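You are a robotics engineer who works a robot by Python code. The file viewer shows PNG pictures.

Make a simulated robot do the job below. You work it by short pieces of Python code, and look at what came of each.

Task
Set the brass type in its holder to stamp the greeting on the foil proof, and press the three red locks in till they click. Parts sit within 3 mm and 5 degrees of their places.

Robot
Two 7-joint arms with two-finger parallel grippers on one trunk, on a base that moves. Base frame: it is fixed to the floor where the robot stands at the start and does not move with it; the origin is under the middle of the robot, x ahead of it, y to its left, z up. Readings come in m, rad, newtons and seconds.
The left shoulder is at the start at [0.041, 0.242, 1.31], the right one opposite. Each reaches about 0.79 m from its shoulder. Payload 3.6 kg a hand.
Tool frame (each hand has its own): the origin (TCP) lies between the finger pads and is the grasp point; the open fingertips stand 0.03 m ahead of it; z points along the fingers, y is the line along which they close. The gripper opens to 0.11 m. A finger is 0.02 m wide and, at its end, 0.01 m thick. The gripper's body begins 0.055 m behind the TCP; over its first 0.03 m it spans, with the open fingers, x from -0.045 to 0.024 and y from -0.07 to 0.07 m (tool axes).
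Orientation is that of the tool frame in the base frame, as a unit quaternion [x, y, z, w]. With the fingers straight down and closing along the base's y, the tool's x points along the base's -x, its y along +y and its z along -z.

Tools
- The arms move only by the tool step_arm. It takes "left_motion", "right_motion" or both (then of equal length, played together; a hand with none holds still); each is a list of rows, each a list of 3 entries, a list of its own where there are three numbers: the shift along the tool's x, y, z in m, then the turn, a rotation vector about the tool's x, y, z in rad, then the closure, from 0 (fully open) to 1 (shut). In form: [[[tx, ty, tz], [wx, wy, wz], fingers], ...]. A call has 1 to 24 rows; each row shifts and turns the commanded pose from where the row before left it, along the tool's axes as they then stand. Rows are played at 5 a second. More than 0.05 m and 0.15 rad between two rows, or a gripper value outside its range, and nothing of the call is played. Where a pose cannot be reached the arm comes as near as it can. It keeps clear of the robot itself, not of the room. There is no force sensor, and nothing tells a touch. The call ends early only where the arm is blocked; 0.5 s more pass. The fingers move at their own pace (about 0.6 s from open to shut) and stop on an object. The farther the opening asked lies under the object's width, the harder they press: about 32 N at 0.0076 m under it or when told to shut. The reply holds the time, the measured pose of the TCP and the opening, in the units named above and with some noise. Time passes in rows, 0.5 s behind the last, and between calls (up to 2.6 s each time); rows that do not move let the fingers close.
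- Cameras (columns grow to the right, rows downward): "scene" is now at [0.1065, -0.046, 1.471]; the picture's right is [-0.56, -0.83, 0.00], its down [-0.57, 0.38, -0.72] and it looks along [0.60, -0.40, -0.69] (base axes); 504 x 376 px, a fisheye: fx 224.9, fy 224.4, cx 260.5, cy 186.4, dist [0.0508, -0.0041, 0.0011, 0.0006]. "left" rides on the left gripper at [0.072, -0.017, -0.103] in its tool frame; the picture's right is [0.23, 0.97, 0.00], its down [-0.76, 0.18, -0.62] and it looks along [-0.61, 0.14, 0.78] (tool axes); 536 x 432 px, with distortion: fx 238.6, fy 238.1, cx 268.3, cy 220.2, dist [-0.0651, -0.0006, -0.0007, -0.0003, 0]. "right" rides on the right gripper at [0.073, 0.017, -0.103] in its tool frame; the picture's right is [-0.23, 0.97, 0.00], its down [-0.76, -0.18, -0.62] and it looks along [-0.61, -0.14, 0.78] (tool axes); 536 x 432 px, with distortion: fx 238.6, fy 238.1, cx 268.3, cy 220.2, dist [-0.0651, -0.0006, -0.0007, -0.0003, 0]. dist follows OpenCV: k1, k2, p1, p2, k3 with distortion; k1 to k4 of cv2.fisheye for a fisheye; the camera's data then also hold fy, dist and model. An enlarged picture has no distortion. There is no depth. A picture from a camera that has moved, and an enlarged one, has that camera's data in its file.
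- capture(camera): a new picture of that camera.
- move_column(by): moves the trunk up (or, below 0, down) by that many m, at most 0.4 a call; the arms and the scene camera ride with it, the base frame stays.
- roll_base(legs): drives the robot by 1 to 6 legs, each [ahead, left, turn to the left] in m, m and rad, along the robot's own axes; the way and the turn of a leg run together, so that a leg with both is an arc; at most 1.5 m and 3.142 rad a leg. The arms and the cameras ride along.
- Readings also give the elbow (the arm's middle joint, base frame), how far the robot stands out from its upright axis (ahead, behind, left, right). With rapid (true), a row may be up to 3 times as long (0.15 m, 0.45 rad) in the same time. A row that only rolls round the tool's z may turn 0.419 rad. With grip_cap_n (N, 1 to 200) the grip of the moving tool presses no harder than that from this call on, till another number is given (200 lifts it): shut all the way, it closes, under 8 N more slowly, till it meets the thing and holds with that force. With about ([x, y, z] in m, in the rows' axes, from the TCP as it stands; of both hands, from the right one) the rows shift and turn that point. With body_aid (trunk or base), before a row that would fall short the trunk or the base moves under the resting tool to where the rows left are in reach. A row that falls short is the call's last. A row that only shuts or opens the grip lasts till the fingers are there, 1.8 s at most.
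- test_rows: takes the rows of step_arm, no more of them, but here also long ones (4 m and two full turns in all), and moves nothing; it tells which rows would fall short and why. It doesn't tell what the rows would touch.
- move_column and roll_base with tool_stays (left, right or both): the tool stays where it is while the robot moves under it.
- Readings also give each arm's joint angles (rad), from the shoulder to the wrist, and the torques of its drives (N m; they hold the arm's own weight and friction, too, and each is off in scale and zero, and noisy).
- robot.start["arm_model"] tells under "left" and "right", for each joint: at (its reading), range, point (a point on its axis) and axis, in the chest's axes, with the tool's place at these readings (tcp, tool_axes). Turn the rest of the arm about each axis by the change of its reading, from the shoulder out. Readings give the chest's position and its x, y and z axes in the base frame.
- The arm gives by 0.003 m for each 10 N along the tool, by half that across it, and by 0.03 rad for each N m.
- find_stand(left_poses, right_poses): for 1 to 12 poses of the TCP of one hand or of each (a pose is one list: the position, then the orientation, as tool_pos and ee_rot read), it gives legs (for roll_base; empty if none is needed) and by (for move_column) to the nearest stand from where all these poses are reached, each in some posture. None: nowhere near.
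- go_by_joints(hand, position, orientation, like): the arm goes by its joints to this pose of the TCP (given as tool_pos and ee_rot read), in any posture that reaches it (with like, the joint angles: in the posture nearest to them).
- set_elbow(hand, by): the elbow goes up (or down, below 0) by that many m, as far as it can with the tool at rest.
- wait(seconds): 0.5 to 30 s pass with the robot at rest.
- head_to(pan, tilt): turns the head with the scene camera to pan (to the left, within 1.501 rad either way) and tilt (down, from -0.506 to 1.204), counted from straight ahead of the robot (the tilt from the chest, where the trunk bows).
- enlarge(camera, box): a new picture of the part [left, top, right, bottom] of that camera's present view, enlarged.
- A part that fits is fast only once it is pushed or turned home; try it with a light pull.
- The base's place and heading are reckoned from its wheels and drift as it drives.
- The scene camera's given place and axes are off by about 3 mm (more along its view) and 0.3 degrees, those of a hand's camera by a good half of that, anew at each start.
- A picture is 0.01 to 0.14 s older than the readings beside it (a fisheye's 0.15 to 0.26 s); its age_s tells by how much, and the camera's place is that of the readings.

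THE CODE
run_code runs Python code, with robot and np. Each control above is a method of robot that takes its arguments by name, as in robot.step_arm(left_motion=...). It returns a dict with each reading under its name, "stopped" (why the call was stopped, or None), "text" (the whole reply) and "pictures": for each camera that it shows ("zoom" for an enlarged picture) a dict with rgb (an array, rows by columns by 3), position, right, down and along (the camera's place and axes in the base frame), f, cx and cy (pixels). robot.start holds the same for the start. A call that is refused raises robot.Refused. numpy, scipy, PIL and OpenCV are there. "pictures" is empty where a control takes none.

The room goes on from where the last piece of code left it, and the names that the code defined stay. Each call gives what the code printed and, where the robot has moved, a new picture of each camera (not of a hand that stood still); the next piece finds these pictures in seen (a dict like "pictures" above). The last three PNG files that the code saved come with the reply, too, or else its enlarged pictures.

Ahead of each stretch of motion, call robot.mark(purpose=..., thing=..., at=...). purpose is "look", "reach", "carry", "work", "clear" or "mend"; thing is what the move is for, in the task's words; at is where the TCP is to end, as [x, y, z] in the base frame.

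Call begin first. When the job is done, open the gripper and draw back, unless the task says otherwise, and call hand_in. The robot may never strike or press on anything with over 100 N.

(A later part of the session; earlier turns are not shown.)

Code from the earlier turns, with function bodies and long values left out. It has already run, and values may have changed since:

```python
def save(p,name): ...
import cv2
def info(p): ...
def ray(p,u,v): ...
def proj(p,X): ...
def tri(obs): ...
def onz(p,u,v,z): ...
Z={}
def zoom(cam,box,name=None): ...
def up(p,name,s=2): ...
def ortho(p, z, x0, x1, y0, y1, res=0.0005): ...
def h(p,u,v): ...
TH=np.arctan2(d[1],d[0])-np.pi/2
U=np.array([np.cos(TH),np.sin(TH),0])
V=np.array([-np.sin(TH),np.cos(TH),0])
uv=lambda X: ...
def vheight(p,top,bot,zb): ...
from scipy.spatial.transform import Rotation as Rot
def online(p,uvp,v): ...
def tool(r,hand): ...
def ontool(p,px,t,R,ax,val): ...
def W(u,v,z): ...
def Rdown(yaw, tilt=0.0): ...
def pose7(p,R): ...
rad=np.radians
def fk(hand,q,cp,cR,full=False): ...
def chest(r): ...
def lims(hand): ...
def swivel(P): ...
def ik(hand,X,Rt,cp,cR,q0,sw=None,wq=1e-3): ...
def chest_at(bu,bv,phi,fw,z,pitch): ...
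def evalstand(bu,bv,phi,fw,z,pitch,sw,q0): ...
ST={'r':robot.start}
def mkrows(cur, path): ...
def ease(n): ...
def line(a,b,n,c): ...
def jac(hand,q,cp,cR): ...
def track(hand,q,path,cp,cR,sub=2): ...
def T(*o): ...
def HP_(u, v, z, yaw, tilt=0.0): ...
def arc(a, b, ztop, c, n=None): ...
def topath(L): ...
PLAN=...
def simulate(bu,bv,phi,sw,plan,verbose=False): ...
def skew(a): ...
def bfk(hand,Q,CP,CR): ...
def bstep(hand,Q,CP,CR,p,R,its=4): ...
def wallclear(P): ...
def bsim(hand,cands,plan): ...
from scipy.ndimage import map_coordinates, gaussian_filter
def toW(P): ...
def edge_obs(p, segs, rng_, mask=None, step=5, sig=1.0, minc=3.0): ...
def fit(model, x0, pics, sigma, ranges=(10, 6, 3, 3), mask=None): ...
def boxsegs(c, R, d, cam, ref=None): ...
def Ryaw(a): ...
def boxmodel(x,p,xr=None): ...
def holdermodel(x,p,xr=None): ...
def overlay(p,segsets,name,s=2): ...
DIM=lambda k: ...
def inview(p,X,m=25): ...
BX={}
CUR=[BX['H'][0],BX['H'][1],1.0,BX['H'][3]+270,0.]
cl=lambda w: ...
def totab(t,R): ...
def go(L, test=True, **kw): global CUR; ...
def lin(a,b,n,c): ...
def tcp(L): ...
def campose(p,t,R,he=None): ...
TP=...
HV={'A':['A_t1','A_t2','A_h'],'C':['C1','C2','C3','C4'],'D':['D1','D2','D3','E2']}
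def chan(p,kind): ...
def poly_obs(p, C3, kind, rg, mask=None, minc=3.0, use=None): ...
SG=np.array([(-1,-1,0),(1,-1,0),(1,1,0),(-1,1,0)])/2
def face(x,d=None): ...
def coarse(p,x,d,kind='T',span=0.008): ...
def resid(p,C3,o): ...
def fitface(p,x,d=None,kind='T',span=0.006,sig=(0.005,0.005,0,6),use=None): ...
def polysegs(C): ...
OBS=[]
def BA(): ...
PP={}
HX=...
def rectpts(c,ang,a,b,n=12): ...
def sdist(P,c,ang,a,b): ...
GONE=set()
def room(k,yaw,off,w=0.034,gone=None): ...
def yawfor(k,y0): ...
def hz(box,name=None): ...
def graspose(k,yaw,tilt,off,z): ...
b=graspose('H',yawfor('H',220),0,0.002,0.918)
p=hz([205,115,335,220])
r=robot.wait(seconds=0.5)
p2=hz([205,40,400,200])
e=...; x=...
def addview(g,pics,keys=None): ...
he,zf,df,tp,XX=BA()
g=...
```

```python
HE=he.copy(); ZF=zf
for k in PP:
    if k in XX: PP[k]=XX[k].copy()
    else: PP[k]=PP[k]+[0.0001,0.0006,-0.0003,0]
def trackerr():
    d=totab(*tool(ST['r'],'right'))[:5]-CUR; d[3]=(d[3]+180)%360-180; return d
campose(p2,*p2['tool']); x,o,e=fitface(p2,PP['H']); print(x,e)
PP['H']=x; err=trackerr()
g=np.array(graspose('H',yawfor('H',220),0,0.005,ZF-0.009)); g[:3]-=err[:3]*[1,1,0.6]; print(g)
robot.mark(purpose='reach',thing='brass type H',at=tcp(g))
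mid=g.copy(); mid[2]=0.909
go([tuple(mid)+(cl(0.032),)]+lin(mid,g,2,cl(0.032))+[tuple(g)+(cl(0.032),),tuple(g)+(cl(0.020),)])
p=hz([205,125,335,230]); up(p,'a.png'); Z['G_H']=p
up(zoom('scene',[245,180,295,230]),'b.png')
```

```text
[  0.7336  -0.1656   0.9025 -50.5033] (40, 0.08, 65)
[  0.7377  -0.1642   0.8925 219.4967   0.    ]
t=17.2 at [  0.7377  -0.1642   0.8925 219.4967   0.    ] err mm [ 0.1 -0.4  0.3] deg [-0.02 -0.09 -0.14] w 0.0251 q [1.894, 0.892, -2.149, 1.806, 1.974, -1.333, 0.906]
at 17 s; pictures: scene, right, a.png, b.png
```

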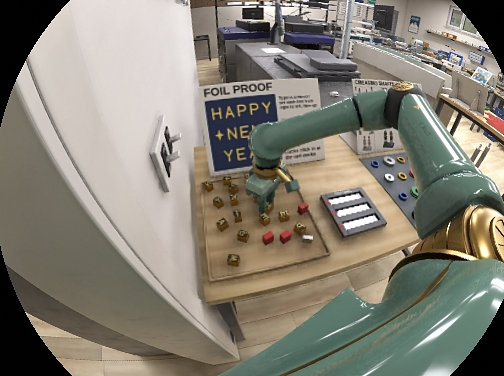

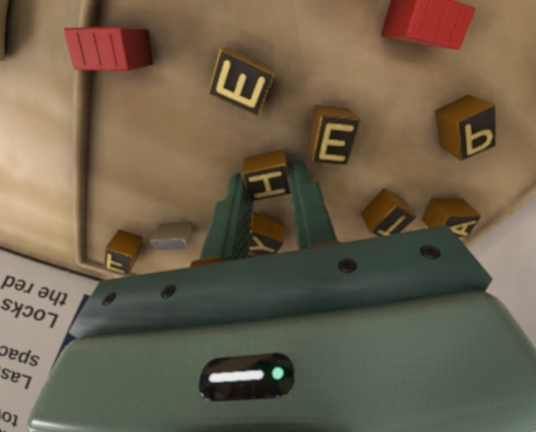

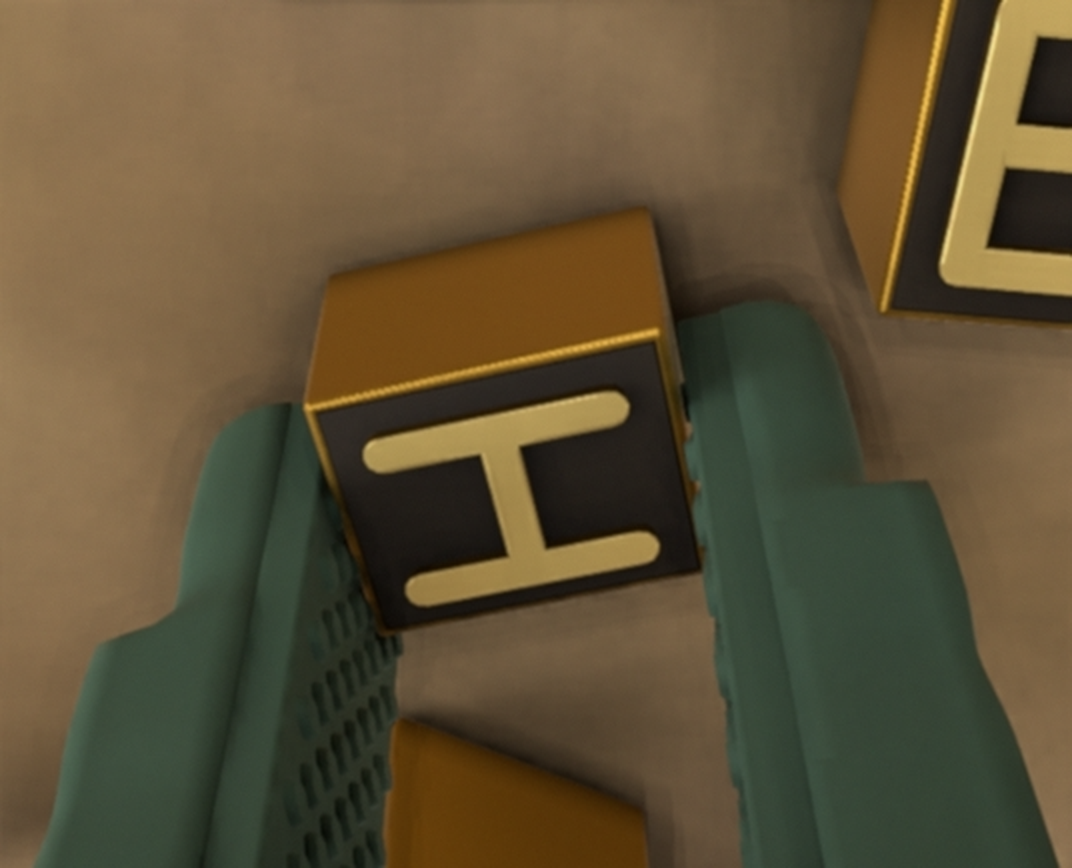

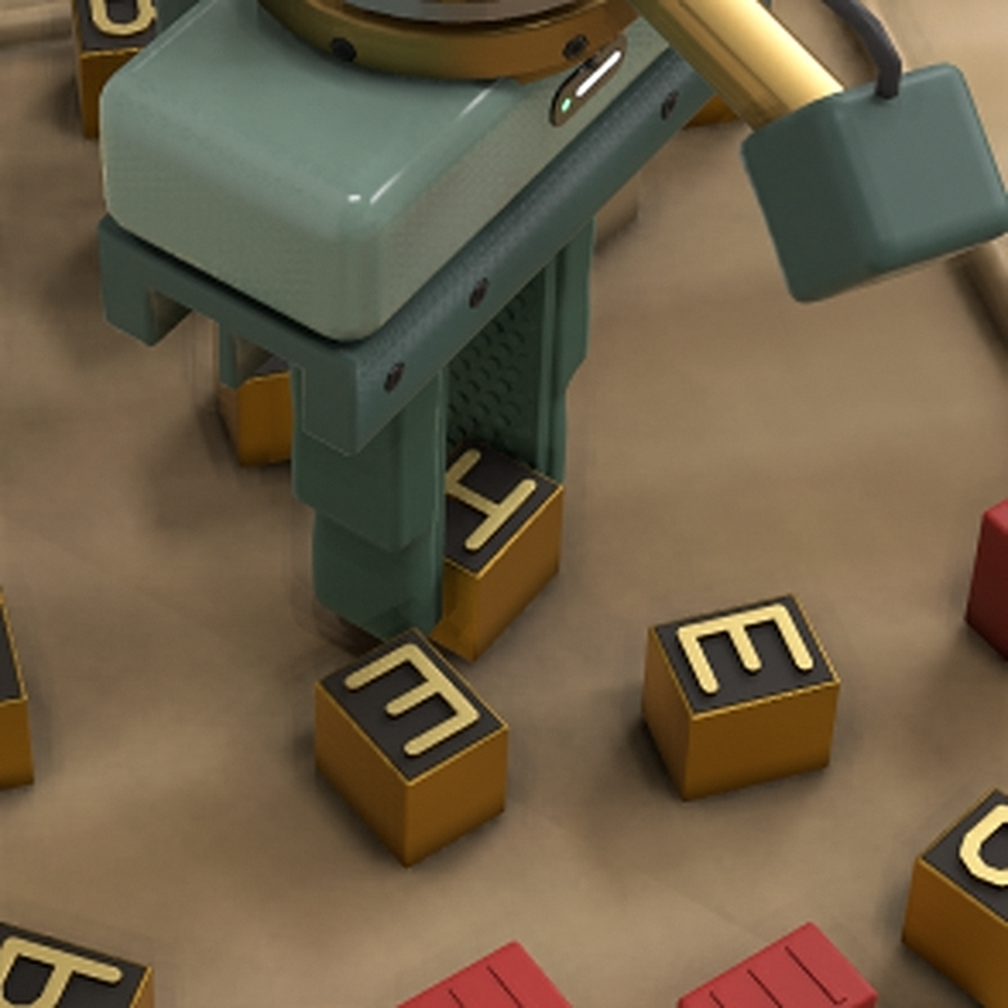

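```python
p=Z['G_H']; m=totab(*p['tool'])
x,o,e=fitface(p,PP['H'],span=0.003); print(x,e,m)
def intool(p,x):
    t,R=p['tool']; return R.T@(W(*x[:3])-t)
HELD=intool(p,x); print('held',HELD*1000)
GONE.add('H')
HX[1]+=0.0006; HX[2]=0.898
LU=[HX[0]+0.046,HX[0],HX[0]-0.046]; VR=HX[1]-0.0588
def tipfor(top,yaw,tilt,held):
    # fingertip pose that puts the held piece's top centre at top (u,v,z)
    R=Rdown(TH+rad(yaw),rad(tilt)); return np.r_[uv(W(*top)-R@(held-np.array([0,0,0.03]))),yaw,tilt]
b=tipfor([LU[0],VR+0.0098+0.003,HX[2]+0.007+0.0226],270,0,HELD); print(b)
robot.mark(purpose='carry',thing='brass type H',at=tcp(b))
r=go(arc(CUR,b,0.952,cl(0.020)))
pa=hz([205,105,335,210]); pb=hz([150,20,440,230])
x,o,e=fitface(pa,np.r_[uv(pa['tool'][0]+pa['tool'][1]@HELD),0],span=0.003); print(x,e,intool(pa,x)*1000)
overlay(pa,[(polysegs(face(x)),(0,255,0)),(holdermodel(HX,pa),(255,0,255))],'a.png'); overlay(pb,[(holdermodel(HX,pb),(255,0,255))],'b.png')
```

```text
[  0.7348  -0.1671   0.9025 -50.4217] (37, 0.06, 48) [   0.7379   -0.1647    0.8928 -140.5265   -0.0852   -0.1379]
held [ 3.9657  0.1328 20.3476]
[  0.708   -0.448    0.9179 270.       0.    ]
t=20.0 at [  0.708   -0.448    0.9179 270.       0.    ] err mm [-0.1 -0.1 -0.5] deg [ 0.21 -0.16  0.02] w 0.0251 q [2.046, 1.686, -2.1, 1.81, 1.993, -1.679, -0.576]
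[ 0.7077 -0.4519  0.9271  0.178 ] (36, 0.05, 46) [ 3.925   0.2578 20.3474]
at 20 s; pictures: scene, right, a.png, b.png
```

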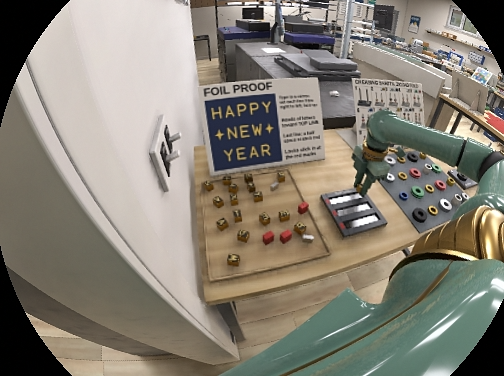

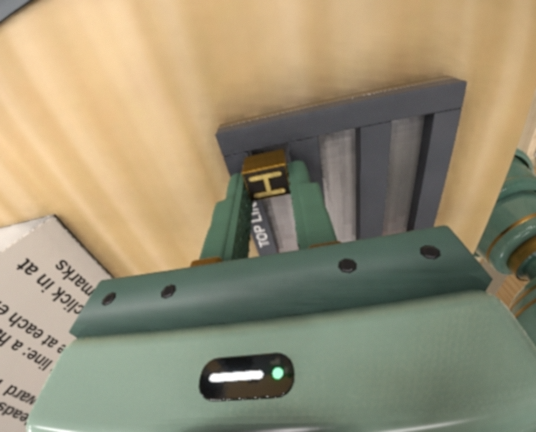

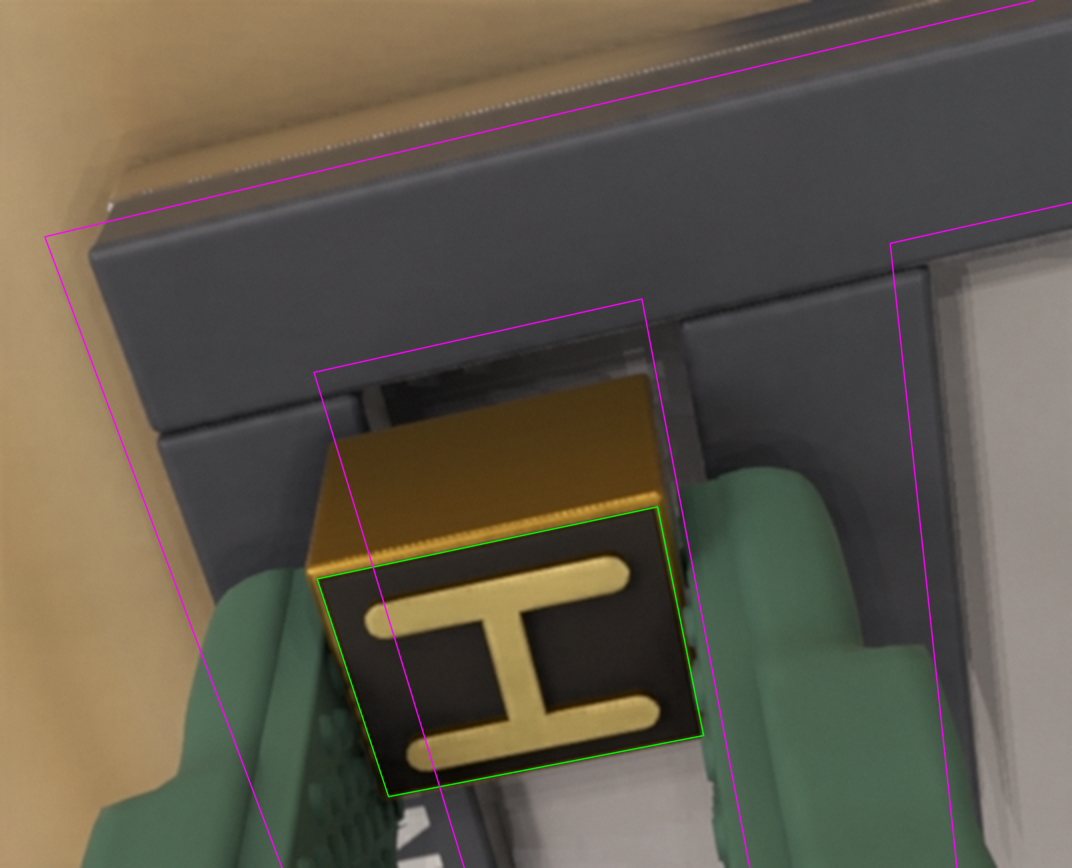

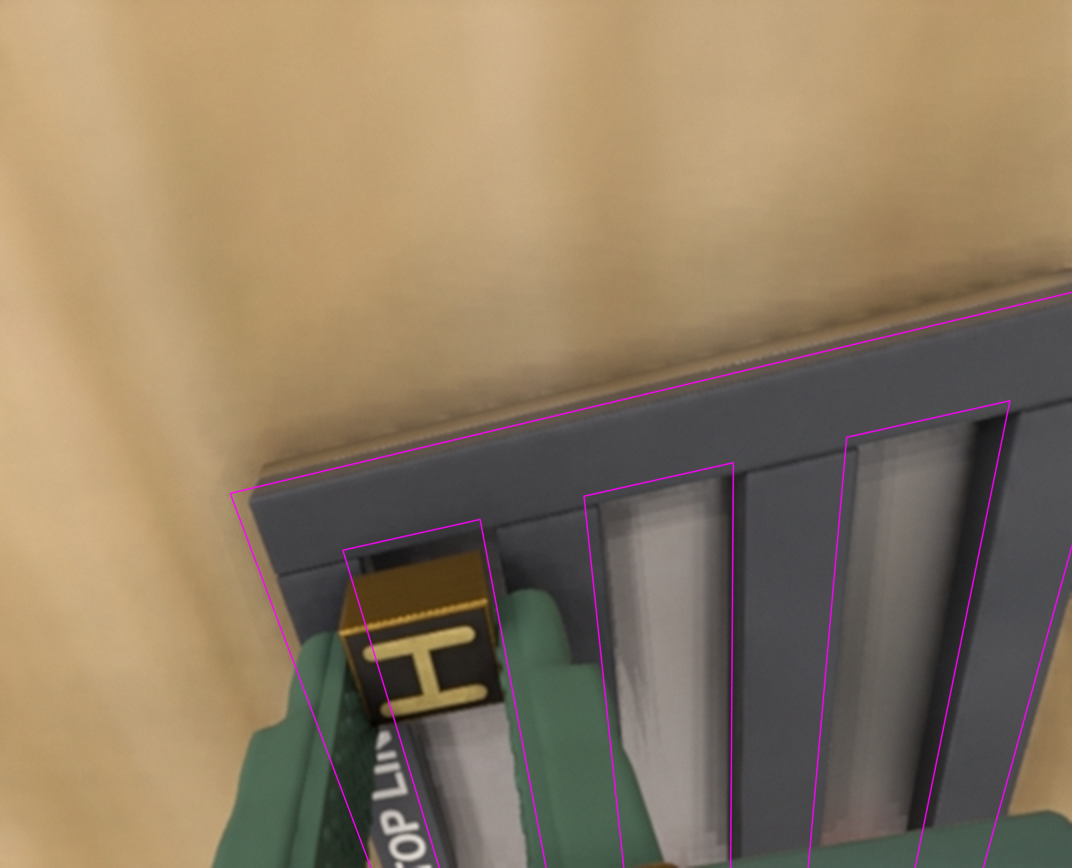

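```python
HD=[0.1180,0.0269,0.046,0.1523,0.1472]
PLACED={}   # name -> (line, centre's distance from the slot's right end)
def hull(p,x,d,m):
    C=np.r_[face(x,d[:2]),face([x[0],x[1],x[2]-d[2],x[3]],d[:2])]
    cv2.fillConvexPoly(m,cv2.convexHull(np.round(proj(p,C)).astype(np.int32)),1)
def placedpose(hx,k):
    ln,s=PLACED[k][:2]; c=W(*hx[:3])+Ryaw(hx[3])@np.array([(1-ln)*0.046,s-HD[0]/2,0]); return np.r_[uv(c)[:2],hx[2]-DEPTH+HGT(k),hx[3]]
DEPTH=0.0105
HGT=lambda k:{'L':0.028,'G':0.020}.get(k[0],0.0226)
def occl(p,hx,boxes):
    I=p['rgb'].astype(int); m=cv2.morphologyEx(((I[...,1]>I[...,0]+8)&(I[...,1]>I[...,2]+2)).astype(np.uint8),cv2.MORPH_OPEN,np.ones((3,3)))
    for x,d in boxes: hull(p,x,d,m)
    for k in PLACED: hull(p,placedpose(hx,k),(0.0255,DIM(k)[1]+0.001,HGT(k)-DEPTH),m)
    return cv2.dilate(m,np.ones((13,13)))
def hmodel(x,p,xr=None): return holdermodel(np.r_[x[:4],HD],p)
def hcoarse(pics,x,span=0.006):
    S=hmodel(x,None); ts=np.linspace(0.03,0.97,40)[:,None,None]; P=(S[:,0]+ts*(S[:,1]-S[:,0])).reshape(-1,3)
    D=np.array([(a,b) for a in np.arange(-span,span+1e-6,0.0004) for b in np.arange(-span,span+1e-6,0.0004)]); DW=D[:,:1]*U+D[:,1:]*V; sc=0
    for p in pics:
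        g=gaussian_filter(np.sqrt(p['rgb'].astype(float)*255),(1.2,1.2,0)); G=np.sqrt((np.gradient(g,axis=0)**2+np.gradient(g,axis=1)**2).sum(2)); G=np.minimum(G,5)*(1-p['occ'])
        q=proj(p,(P[None]+DW[:,None]).reshape(-1,3)); sc=sc+map_coordinates(G,[q[:,1],q[:,0]],order=1).reshape(len(D),-1).sum(1)
    y=np.array(x,float); y[:2]+=D[np.argmax(sc)]; return y
def fitholder(pics,hx,boxes,sz=0.002,span=0.005):
    for p in pics: p['occ']=occl(p,hx,boxes)
    if span: hx=hcoarse(pics,hx,span)
    for p in pics: p['occ']=occl(p,hx,boxes)
    def mask(p,X,i):
        q=np.round(proj(p,X)).astype(int); Hh,Ww=p['occ'].shape
        return p['occ'][np.clip(q[:,1],0,Hh-1),np.clip(q[:,0],0,Ww-1)]==0
    return fit(hmodel,hx,pics,[.003,.003,sz,1.],ranges=(4,2.5,2),mask=mask)
pc=hz([205,65,480,260])
xh=x.copy()
hx,e=fitholder([pc],HX[:4],[(xh,(0.025,0.0196,0.0226))]); print(hx,e)
overlay(pc,[(hmodel(hx,pc),(255,0,255))],'b.png'); overlay(pa,[(hmodel(hx,pa),(255,0,255)),(boxmodel(np.r_[xh,0.025,0.0196,0.0226],pa),(0,255,0))],'a.png')
ps=zoom('scene',[320,160,392,240]); overlay(ps,[(hmodel([0.6649,-0.406,0.901,-0.035],ps),(255,0,255))],'c.png')
```

```text
[ 0.6595 -0.4039  0.8981  0.0038] (165, 0.4)
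at 20 s; pictures: b.png, a.png, c.png
```

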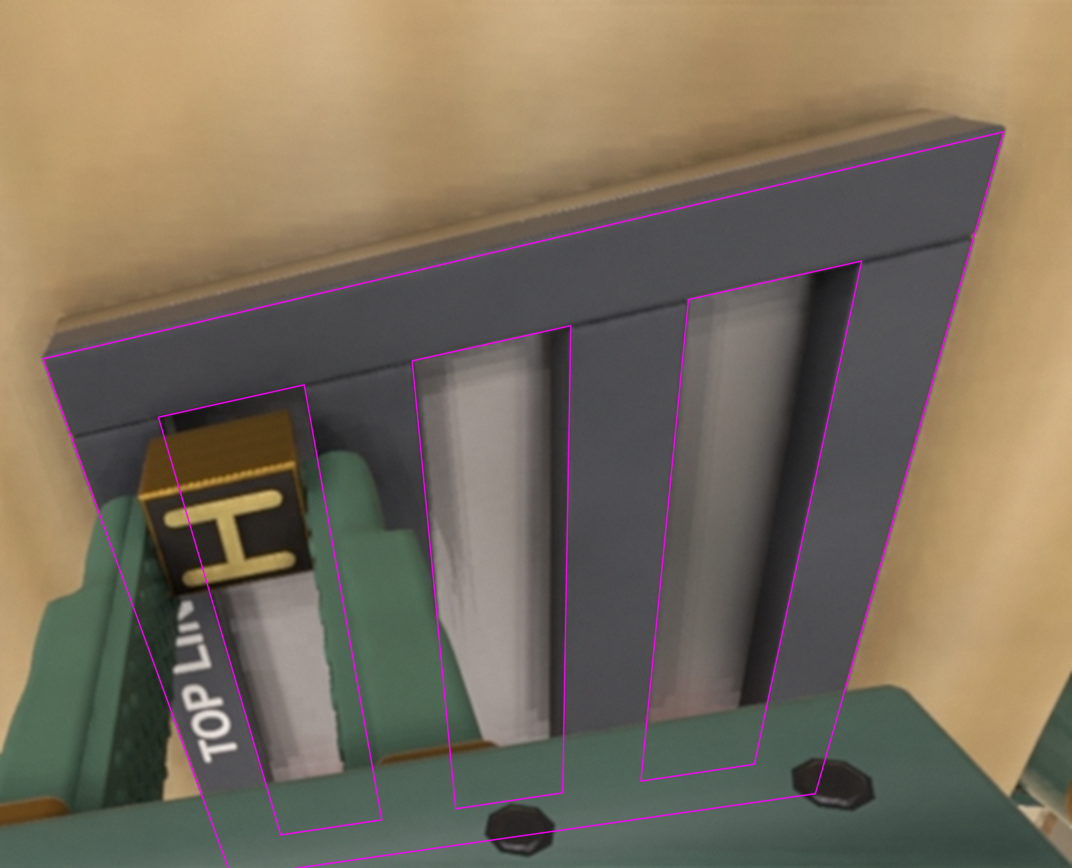

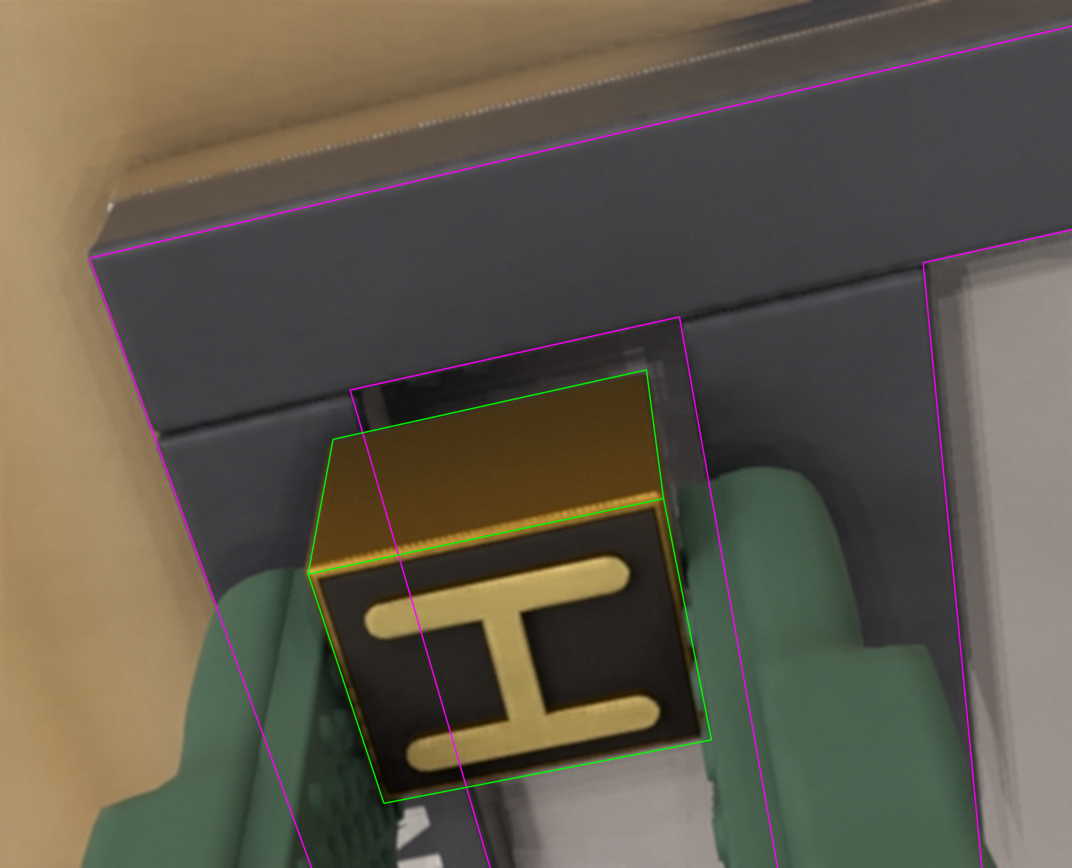

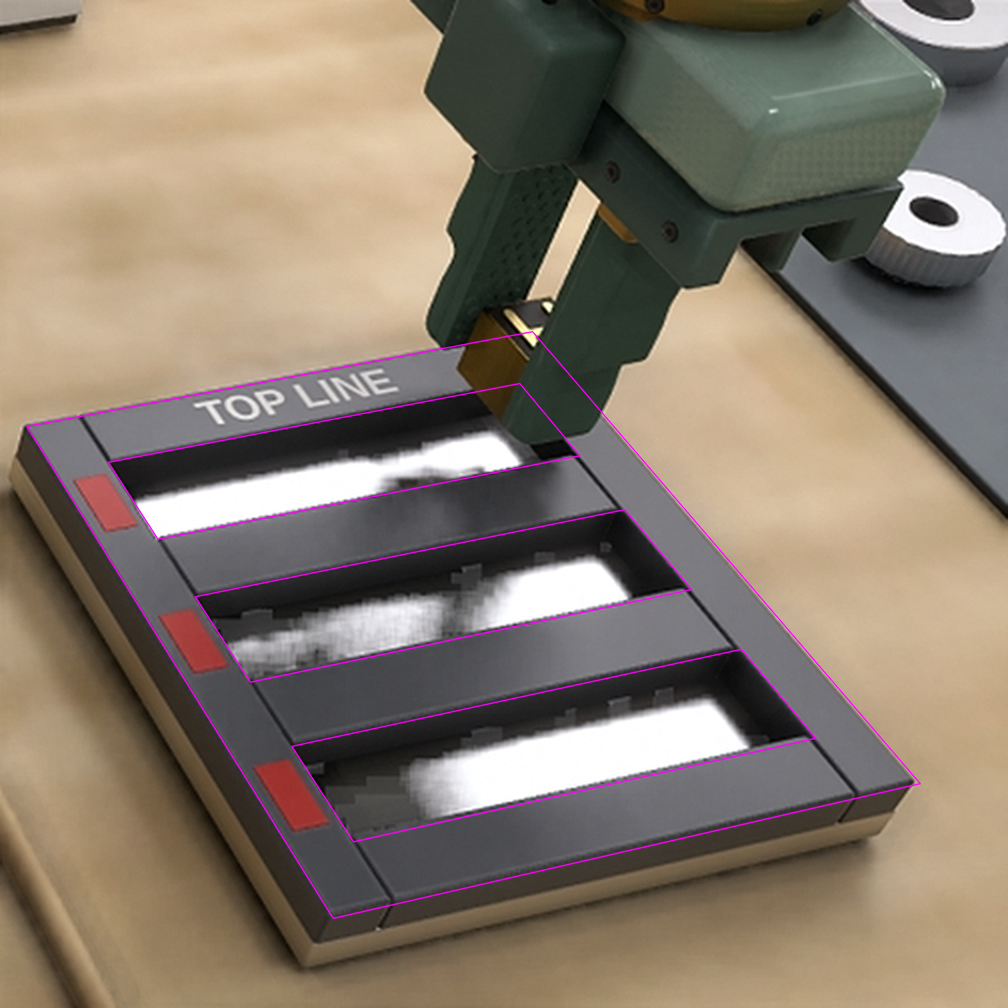

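```python
HL=hx.copy()
def heldfit(p,k,held,span=0.002):
    t,R=p['tool']; x0=np.r_[uv(t+R@held),0.]
    x,o,e=fitface(p,x0,span=span); return x,e
def look(k,ln,show=True):
    global HL
    pa=hz([205,105,335,210]); pc=hz([[205,65,480,260],[140,65,420,260],[80,65,350,260]][ln] if abs(CUR[3]-270)<30 else [100,40,440,260])
    x,e=heldfit(pa,k,HELD); d=DIM(k)
    hx,eh=fitholder([pc],HL,[(x,(0.025,d[1],HGT(k)))],span=0.004); HL=hx
    loc=Ryaw(hx[3]).T@(W(*x[:3])-W(*hx[:3])); du=loc[0]-(1-ln)*0.046; s=loc[1]+HD[0]/2-0.0003
    print('piece',e,'holder',hx,eh,'| across %.2f along %.2f bottom above rails %.2f yaw %.2f'%(du*1e3,s*1e3,(loc[2]-HGT(k))*1e3,x[3]-hx[3]))
    if show:
        overlay(pc,[(hmodel(hx,pc),(255,0,255))],'b.png',1); overlay(pa,[(hmodel(hx,pa),(255,0,255)),(polysegs(face(x)),(0,255,0))],'a.png')
    return du,s,loc[2]-HGT(k),x[3]-hx[3],pa,pc
du,s,hb,dy,pa,pc=look('H',0,False)
b=np.array(CUR)+[-du,0.0098+0.0015-s,0.002-hb,-dy,0]
robot.mark(purpose='carry',thing='brass type H',at=tcp(b))
go(lin(CUR,b,2,cl(0.020)))
du,s,hb,dy,pa,pc=look('H',0)
```

```text
piece (36, 0.05, 46) holder [ 0.6595 -0.4039  0.8981  0.0091] (167, 0.41) | across 2.19 along 10.64 bottom above rails 6.32 yaw 0.14
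t=20.7 at [  0.7058  -0.4473   0.9136 269.8633   0.    ] err mm [-0.7  0.4 -0.6] deg [ 0.26 -0.23  0.11] w 0.0251 q [2.037, 1.691, -2.105, 1.82, 1.981, -1.663, -0.576]
piece (36, 0.05, 47) holder [ 0.6592 -0.4037  0.898  -0.0098] (159, 0.39) | across -0.27 along 11.68 bottom above rails 2.07 yaw 0.12
at 21 s; pictures: scene, right, b.png, a.png
```

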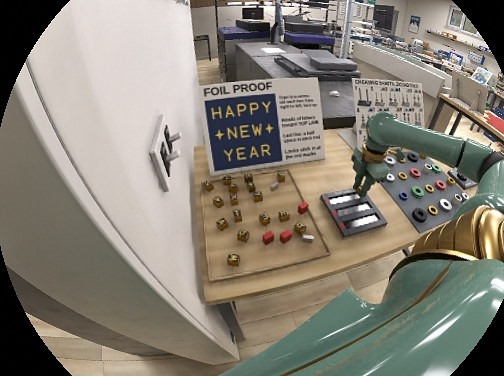

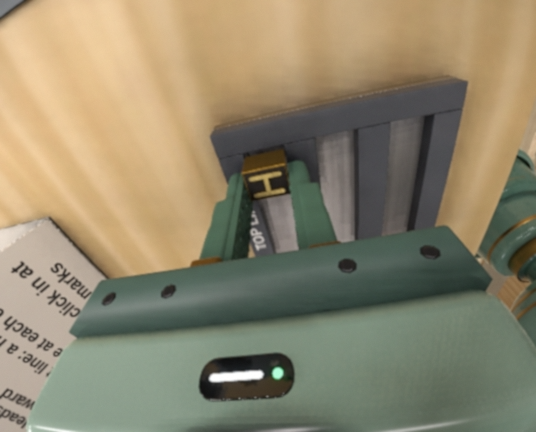

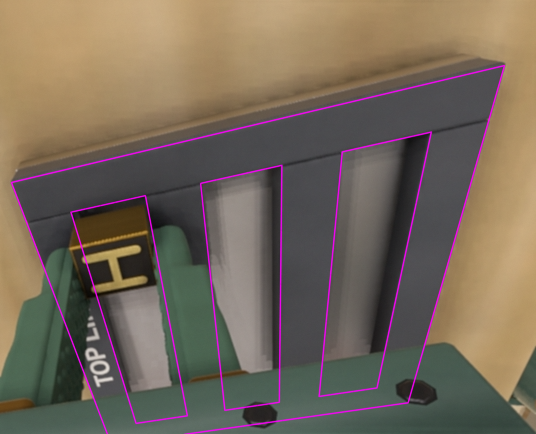

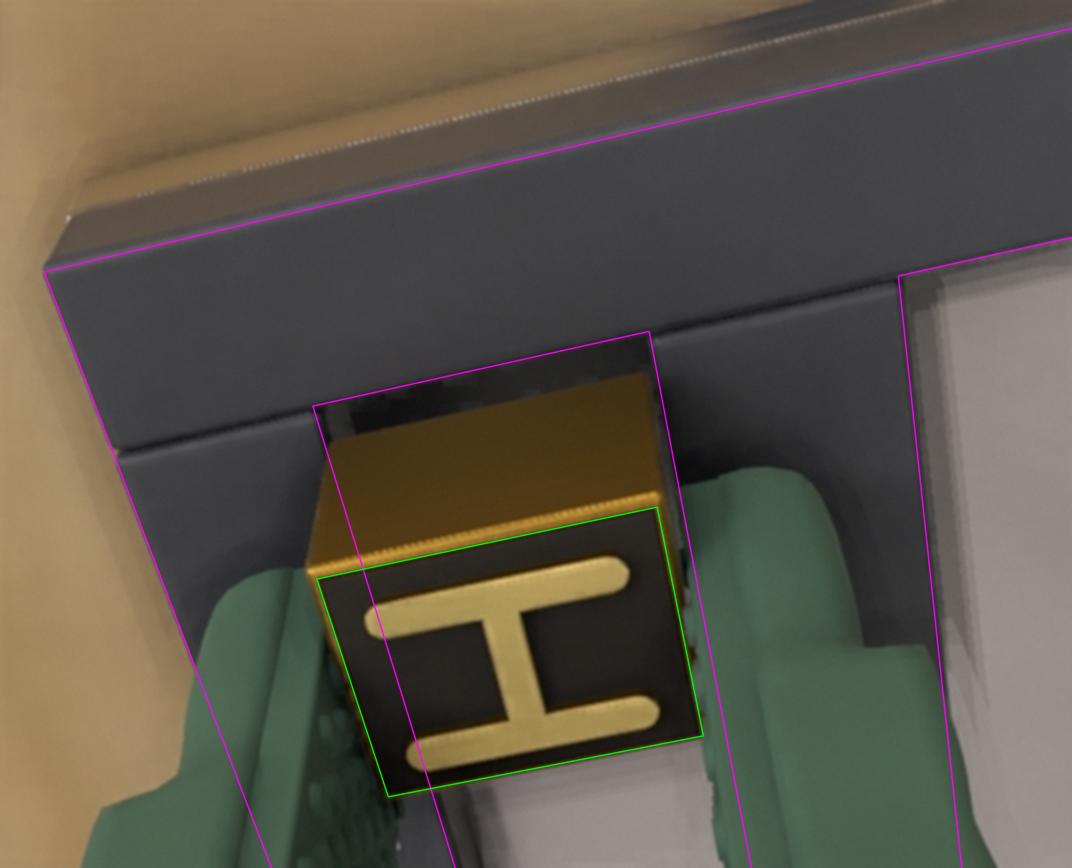

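```python
a=np.array(CUR); b1=a+[-du,0,-hb-0.003,0,0]; b2=a+[-du,-0.0005,-hb-0.008,0,0]; b3=a+[-du,0.0098+0.0003-s,-hb-0.0102,0,0]
robot.mark(purpose='carry',thing='brass type H',at=tcp(b3))
c=cl(0.020)
go([tuple(b1)+(c,),tuple(b2)+(c,),tuple(b3)+(c,)])
du,s,hb,dy,pa,pc=look('H',0); print(intool(pa,heldfit(pa,'H',HELD)[0])*1000,ST['r']['right_joint torques'])
up(zoom('scene',[335,175,385,225]),'c.png')
```

```text
t=21.6 at [  0.7061  -0.4489   0.9014 269.8633   0.    ] err mm [0.2 1.1 1.2] deg [ 0.19 -0.09 -0.07] w 0.0251 q [2.019, 1.679, -2.126, 1.805, 1.96, -1.609, -0.602]
piece (36, 0.07, 43) holder [ 0.6602 -0.4049  0.8981 -0.1426] (136, 0.54) | across 0.03 along 12.01 bottom above rails -8.46 yaw 0.07
[ 3.933   0.22   20.3476] [4.41, -3.07, 5.48, -0.82, -0.47, -0.48, -0.05]
at 22 s; pictures: scene, right, b.png, a.png, c.png
```

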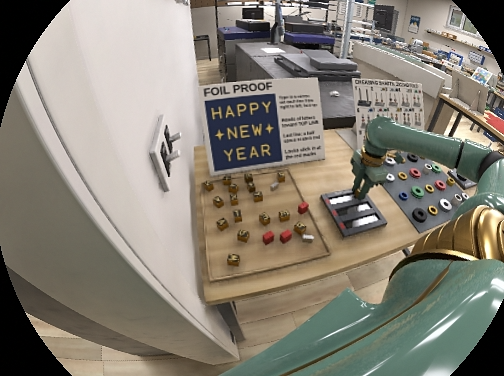

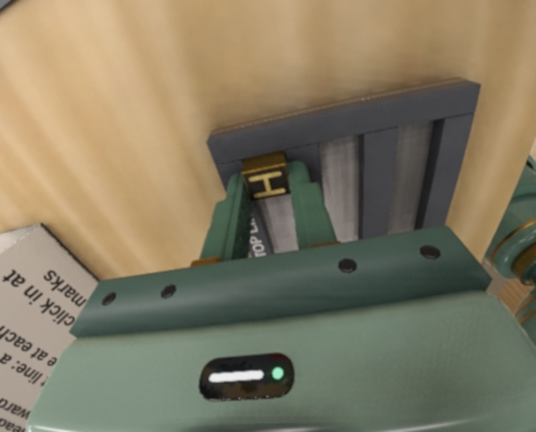

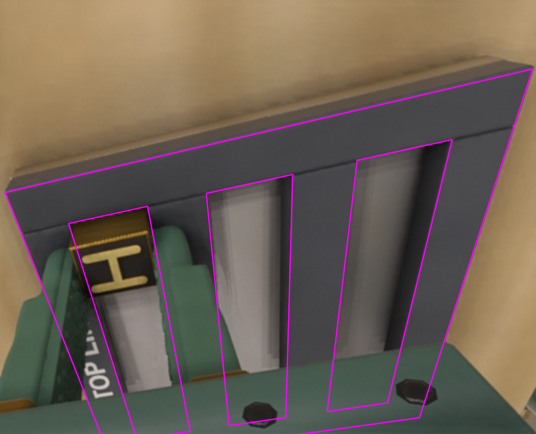

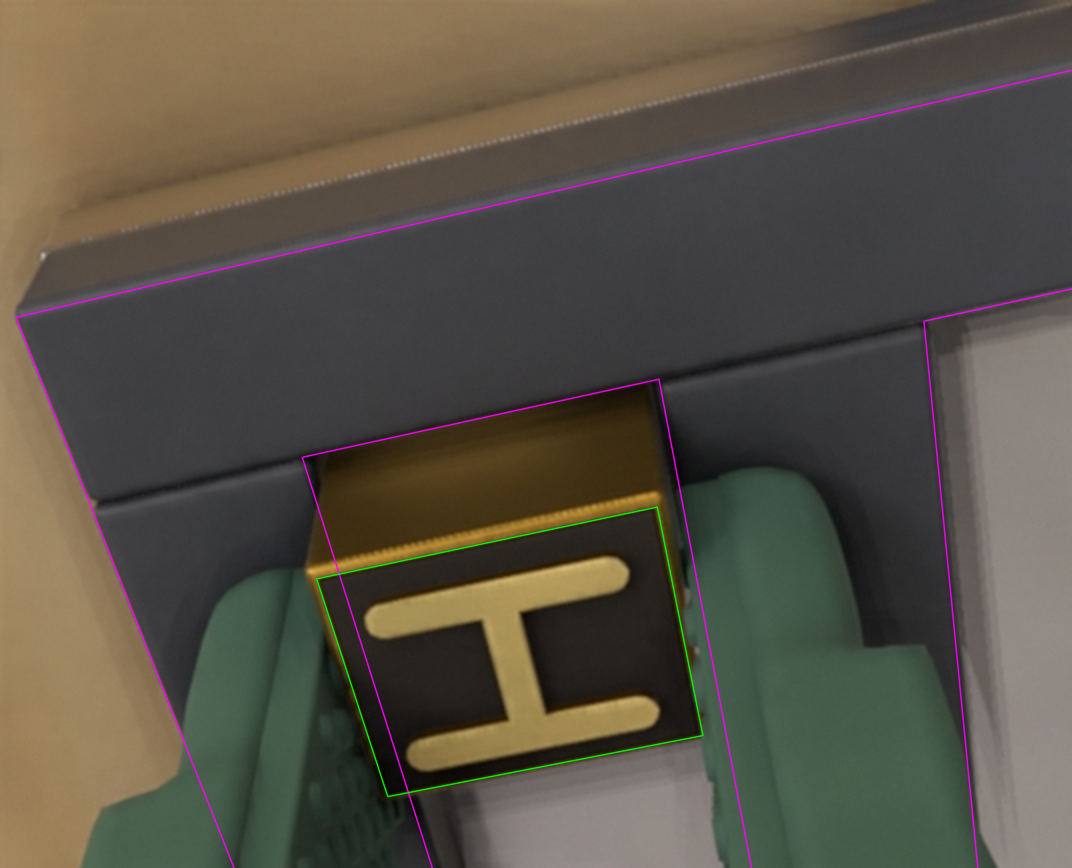

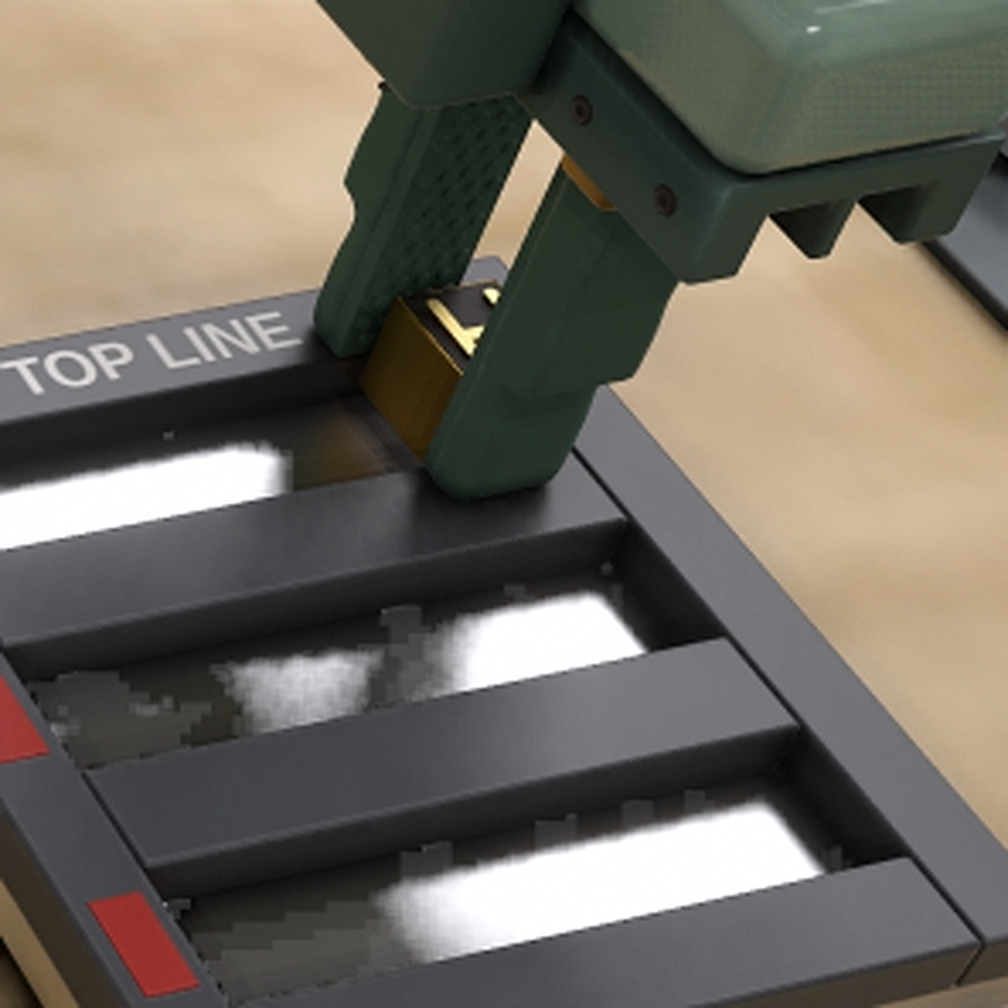

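```python
b=np.array(CUR)+[0,-0.0002,0.0022,0,0]
robot.mark(purpose='work',thing='brass type H',at=tcp(b))
go([tuple(b)+(c,)])
du,s,hb,dy,pa,pc=look('H',0); print(intool(pa,heldfit(pa,'H',HELD)[0])*1000,ST['r']['right_joint torques'])
```

```text
t=21.9 at [  0.7061  -0.4491   0.9036 269.8633   0.    ] err mm [-0.   0.3 -0.5] deg [ 0.19 -0.23  0.11] w 0.0251 q [2.019, 1.681, -2.124, 1.806, 1.958, -1.613, -0.6]
piece (37, 0.07, 44) holder [ 0.66   -0.4051  0.8982 -0.0716] (131, 0.54) | across -0.11 along 11.17 bottom above rails -8.06 yaw 0.06
[ 3.9321  0.1871 20.3473] [4.79, -3.44, 5.87, -0.51, -0.28, -0.46, -0.07]
at 22 s; pictures: scene, b.png, a.png
```

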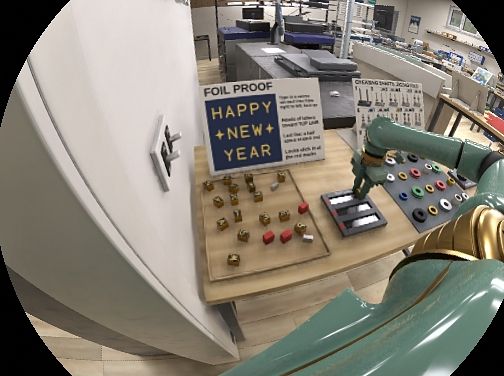

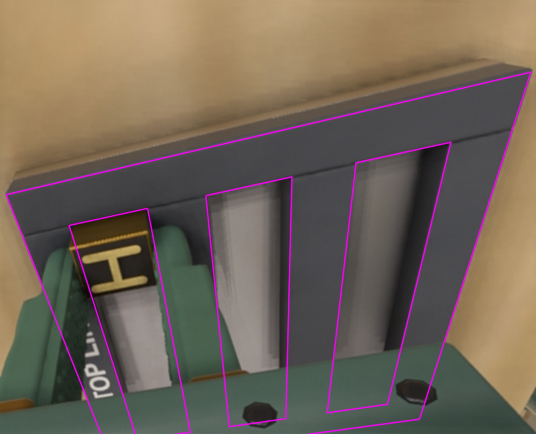

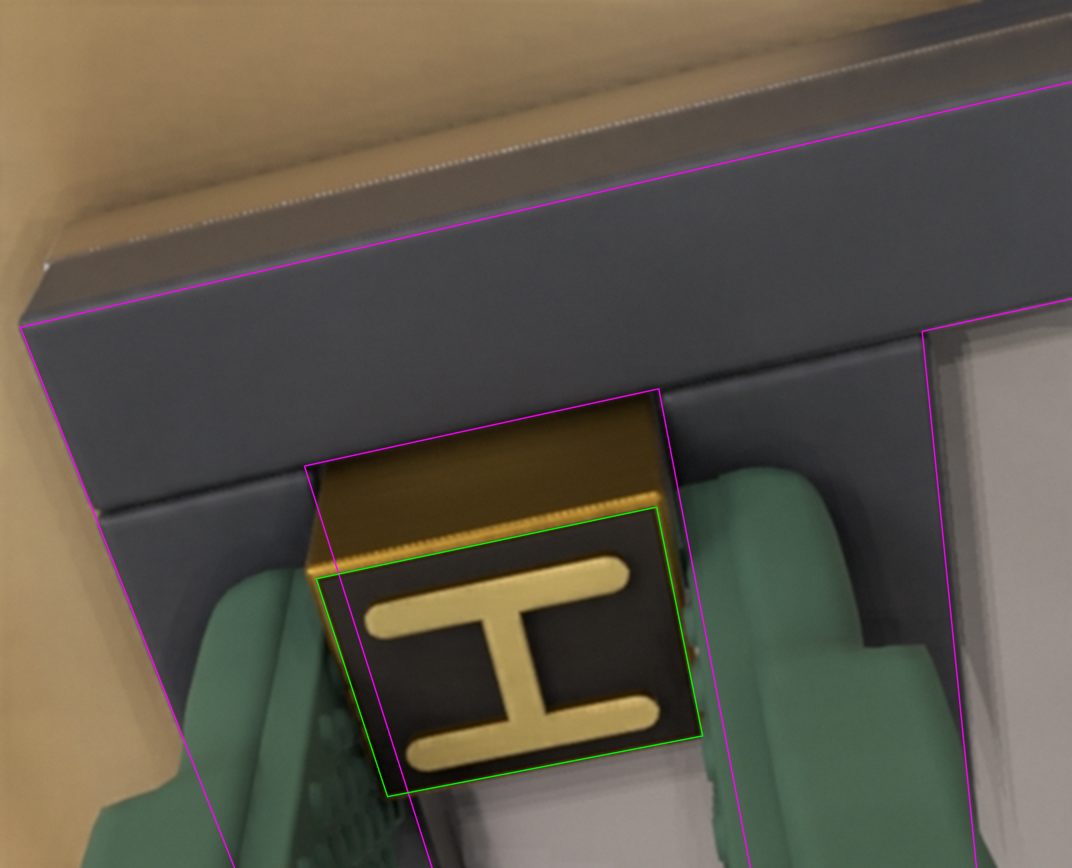

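```python
def holder_vs_tray():
    pq=zoom('scene',[290,175,392,255]); pq['occ']=occl(pq,[0.6649,-0.406,0.901,0],[])
    hx,e=fitholder([pq],[0.6649,-0.406,0.901,0],[],sz=0,span=0.003)
    o=[]
    for k in ['L3','G2']:
        x,e2=fit(boxmodel,BX[k],[pq],[.003,.003,0,3,0,0,0],ranges=(5,3,2)); o.append((x[:2]-BX[k][:2])*1e3)
    print('holder shift mm',(hx[:2]-[0.6649,-0.406])*1e3,hx[3],e,'tray refs',o); return pq,hx
pq,hs=holder_vs_tray(); overlay(pq,[(hmodel(hs,pq),(255,0,255))],'a.png')
pz=hz([235,135,305,190]); up(pz,'b.png')
```

```text
holder shift mm [0.8078 0.172 ] 0.014856359324201117 (253, 0.42) tray refs [array([ 0.6659, -0.063 ]), array([ 0.8201, -0.3528])]
at 22 s; pictures: a.png, b.png
```

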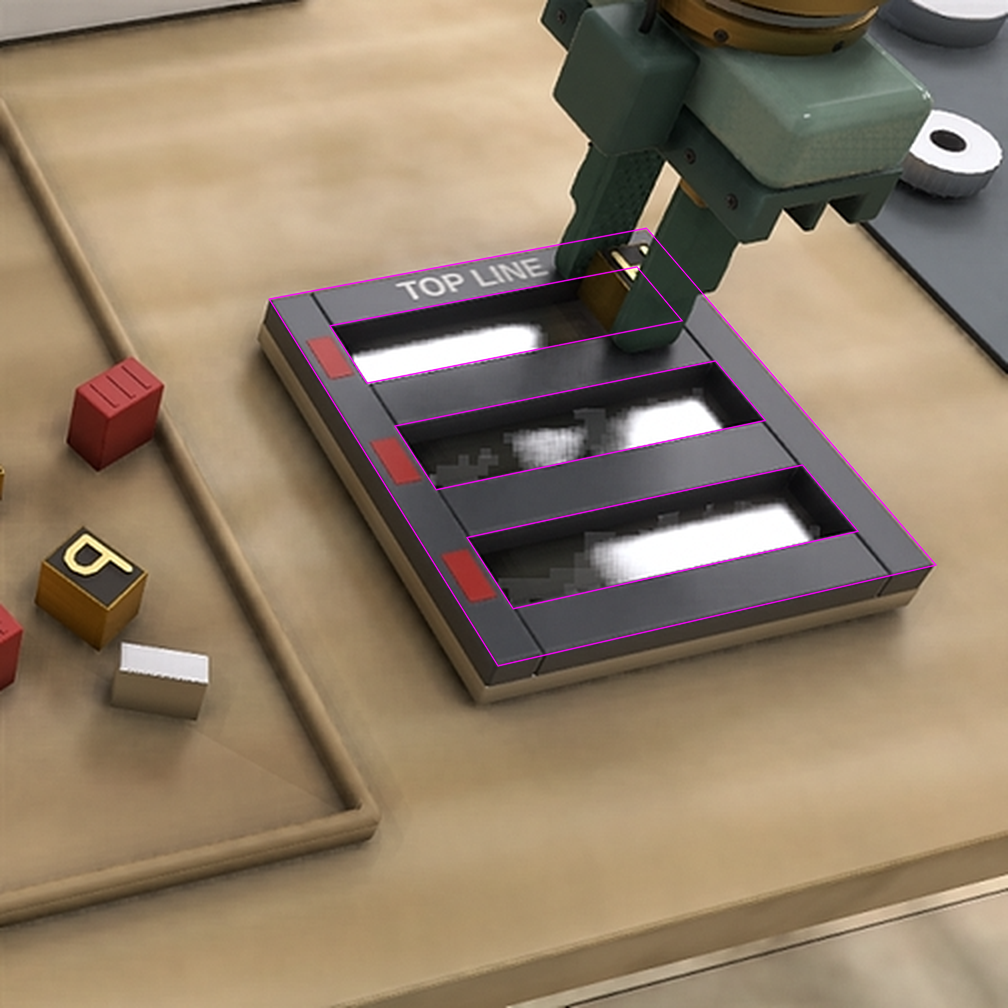

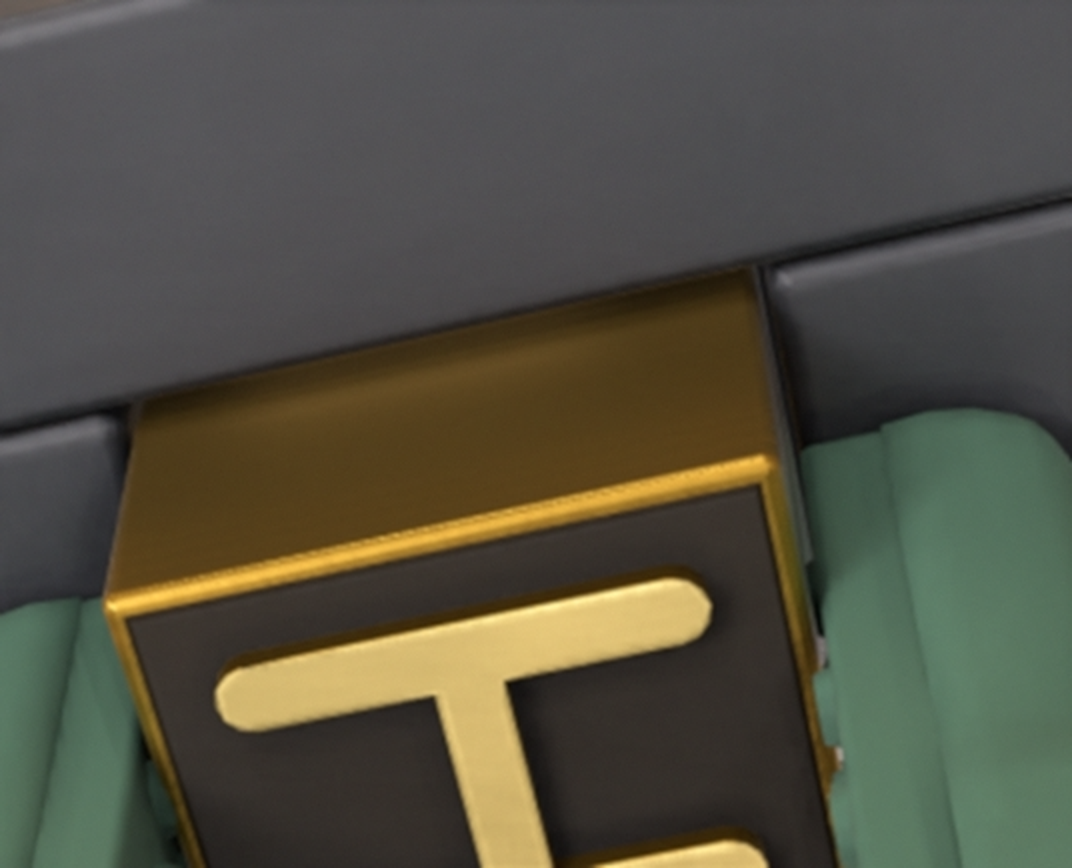

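```python
b=np.array(CUR)+[0,-0.0018,0.0003,0,0]
robot.mark(purpose='work',thing='brass type H',at=tcp(b))
go([tuple(b)+(c,)])
du,s,hb,dy,pa,pc=look('H',0); print(intool(pa,heldfit(pa,'H',HELD)[0])*1000,ST['r']['right_joint torques'])
```

```text
t=22.3 at [  0.7061  -0.4509   0.9039 269.8633   0.    ] err mm [-0.2  1.7 -0.7] deg [ 0.19 -0.    0.  ] w 0.0251 q [2.019, 1.686, -2.121, 1.805, 1.963, -1.613, -0.607]
piece (36, 0.07, 44) holder [ 0.66   -0.4046  0.8984 -0.0793] (130, 0.53) | across -0.32 along 10.23 bottom above rails -8.15 yaw 0.04
[ 3.9359  0.2115 20.3476] [5.77, -2.79, 6.65, -0.98, -0.97, -0.91, -0.08]
at 22 s; pictures: scene, b.png, a.png
```

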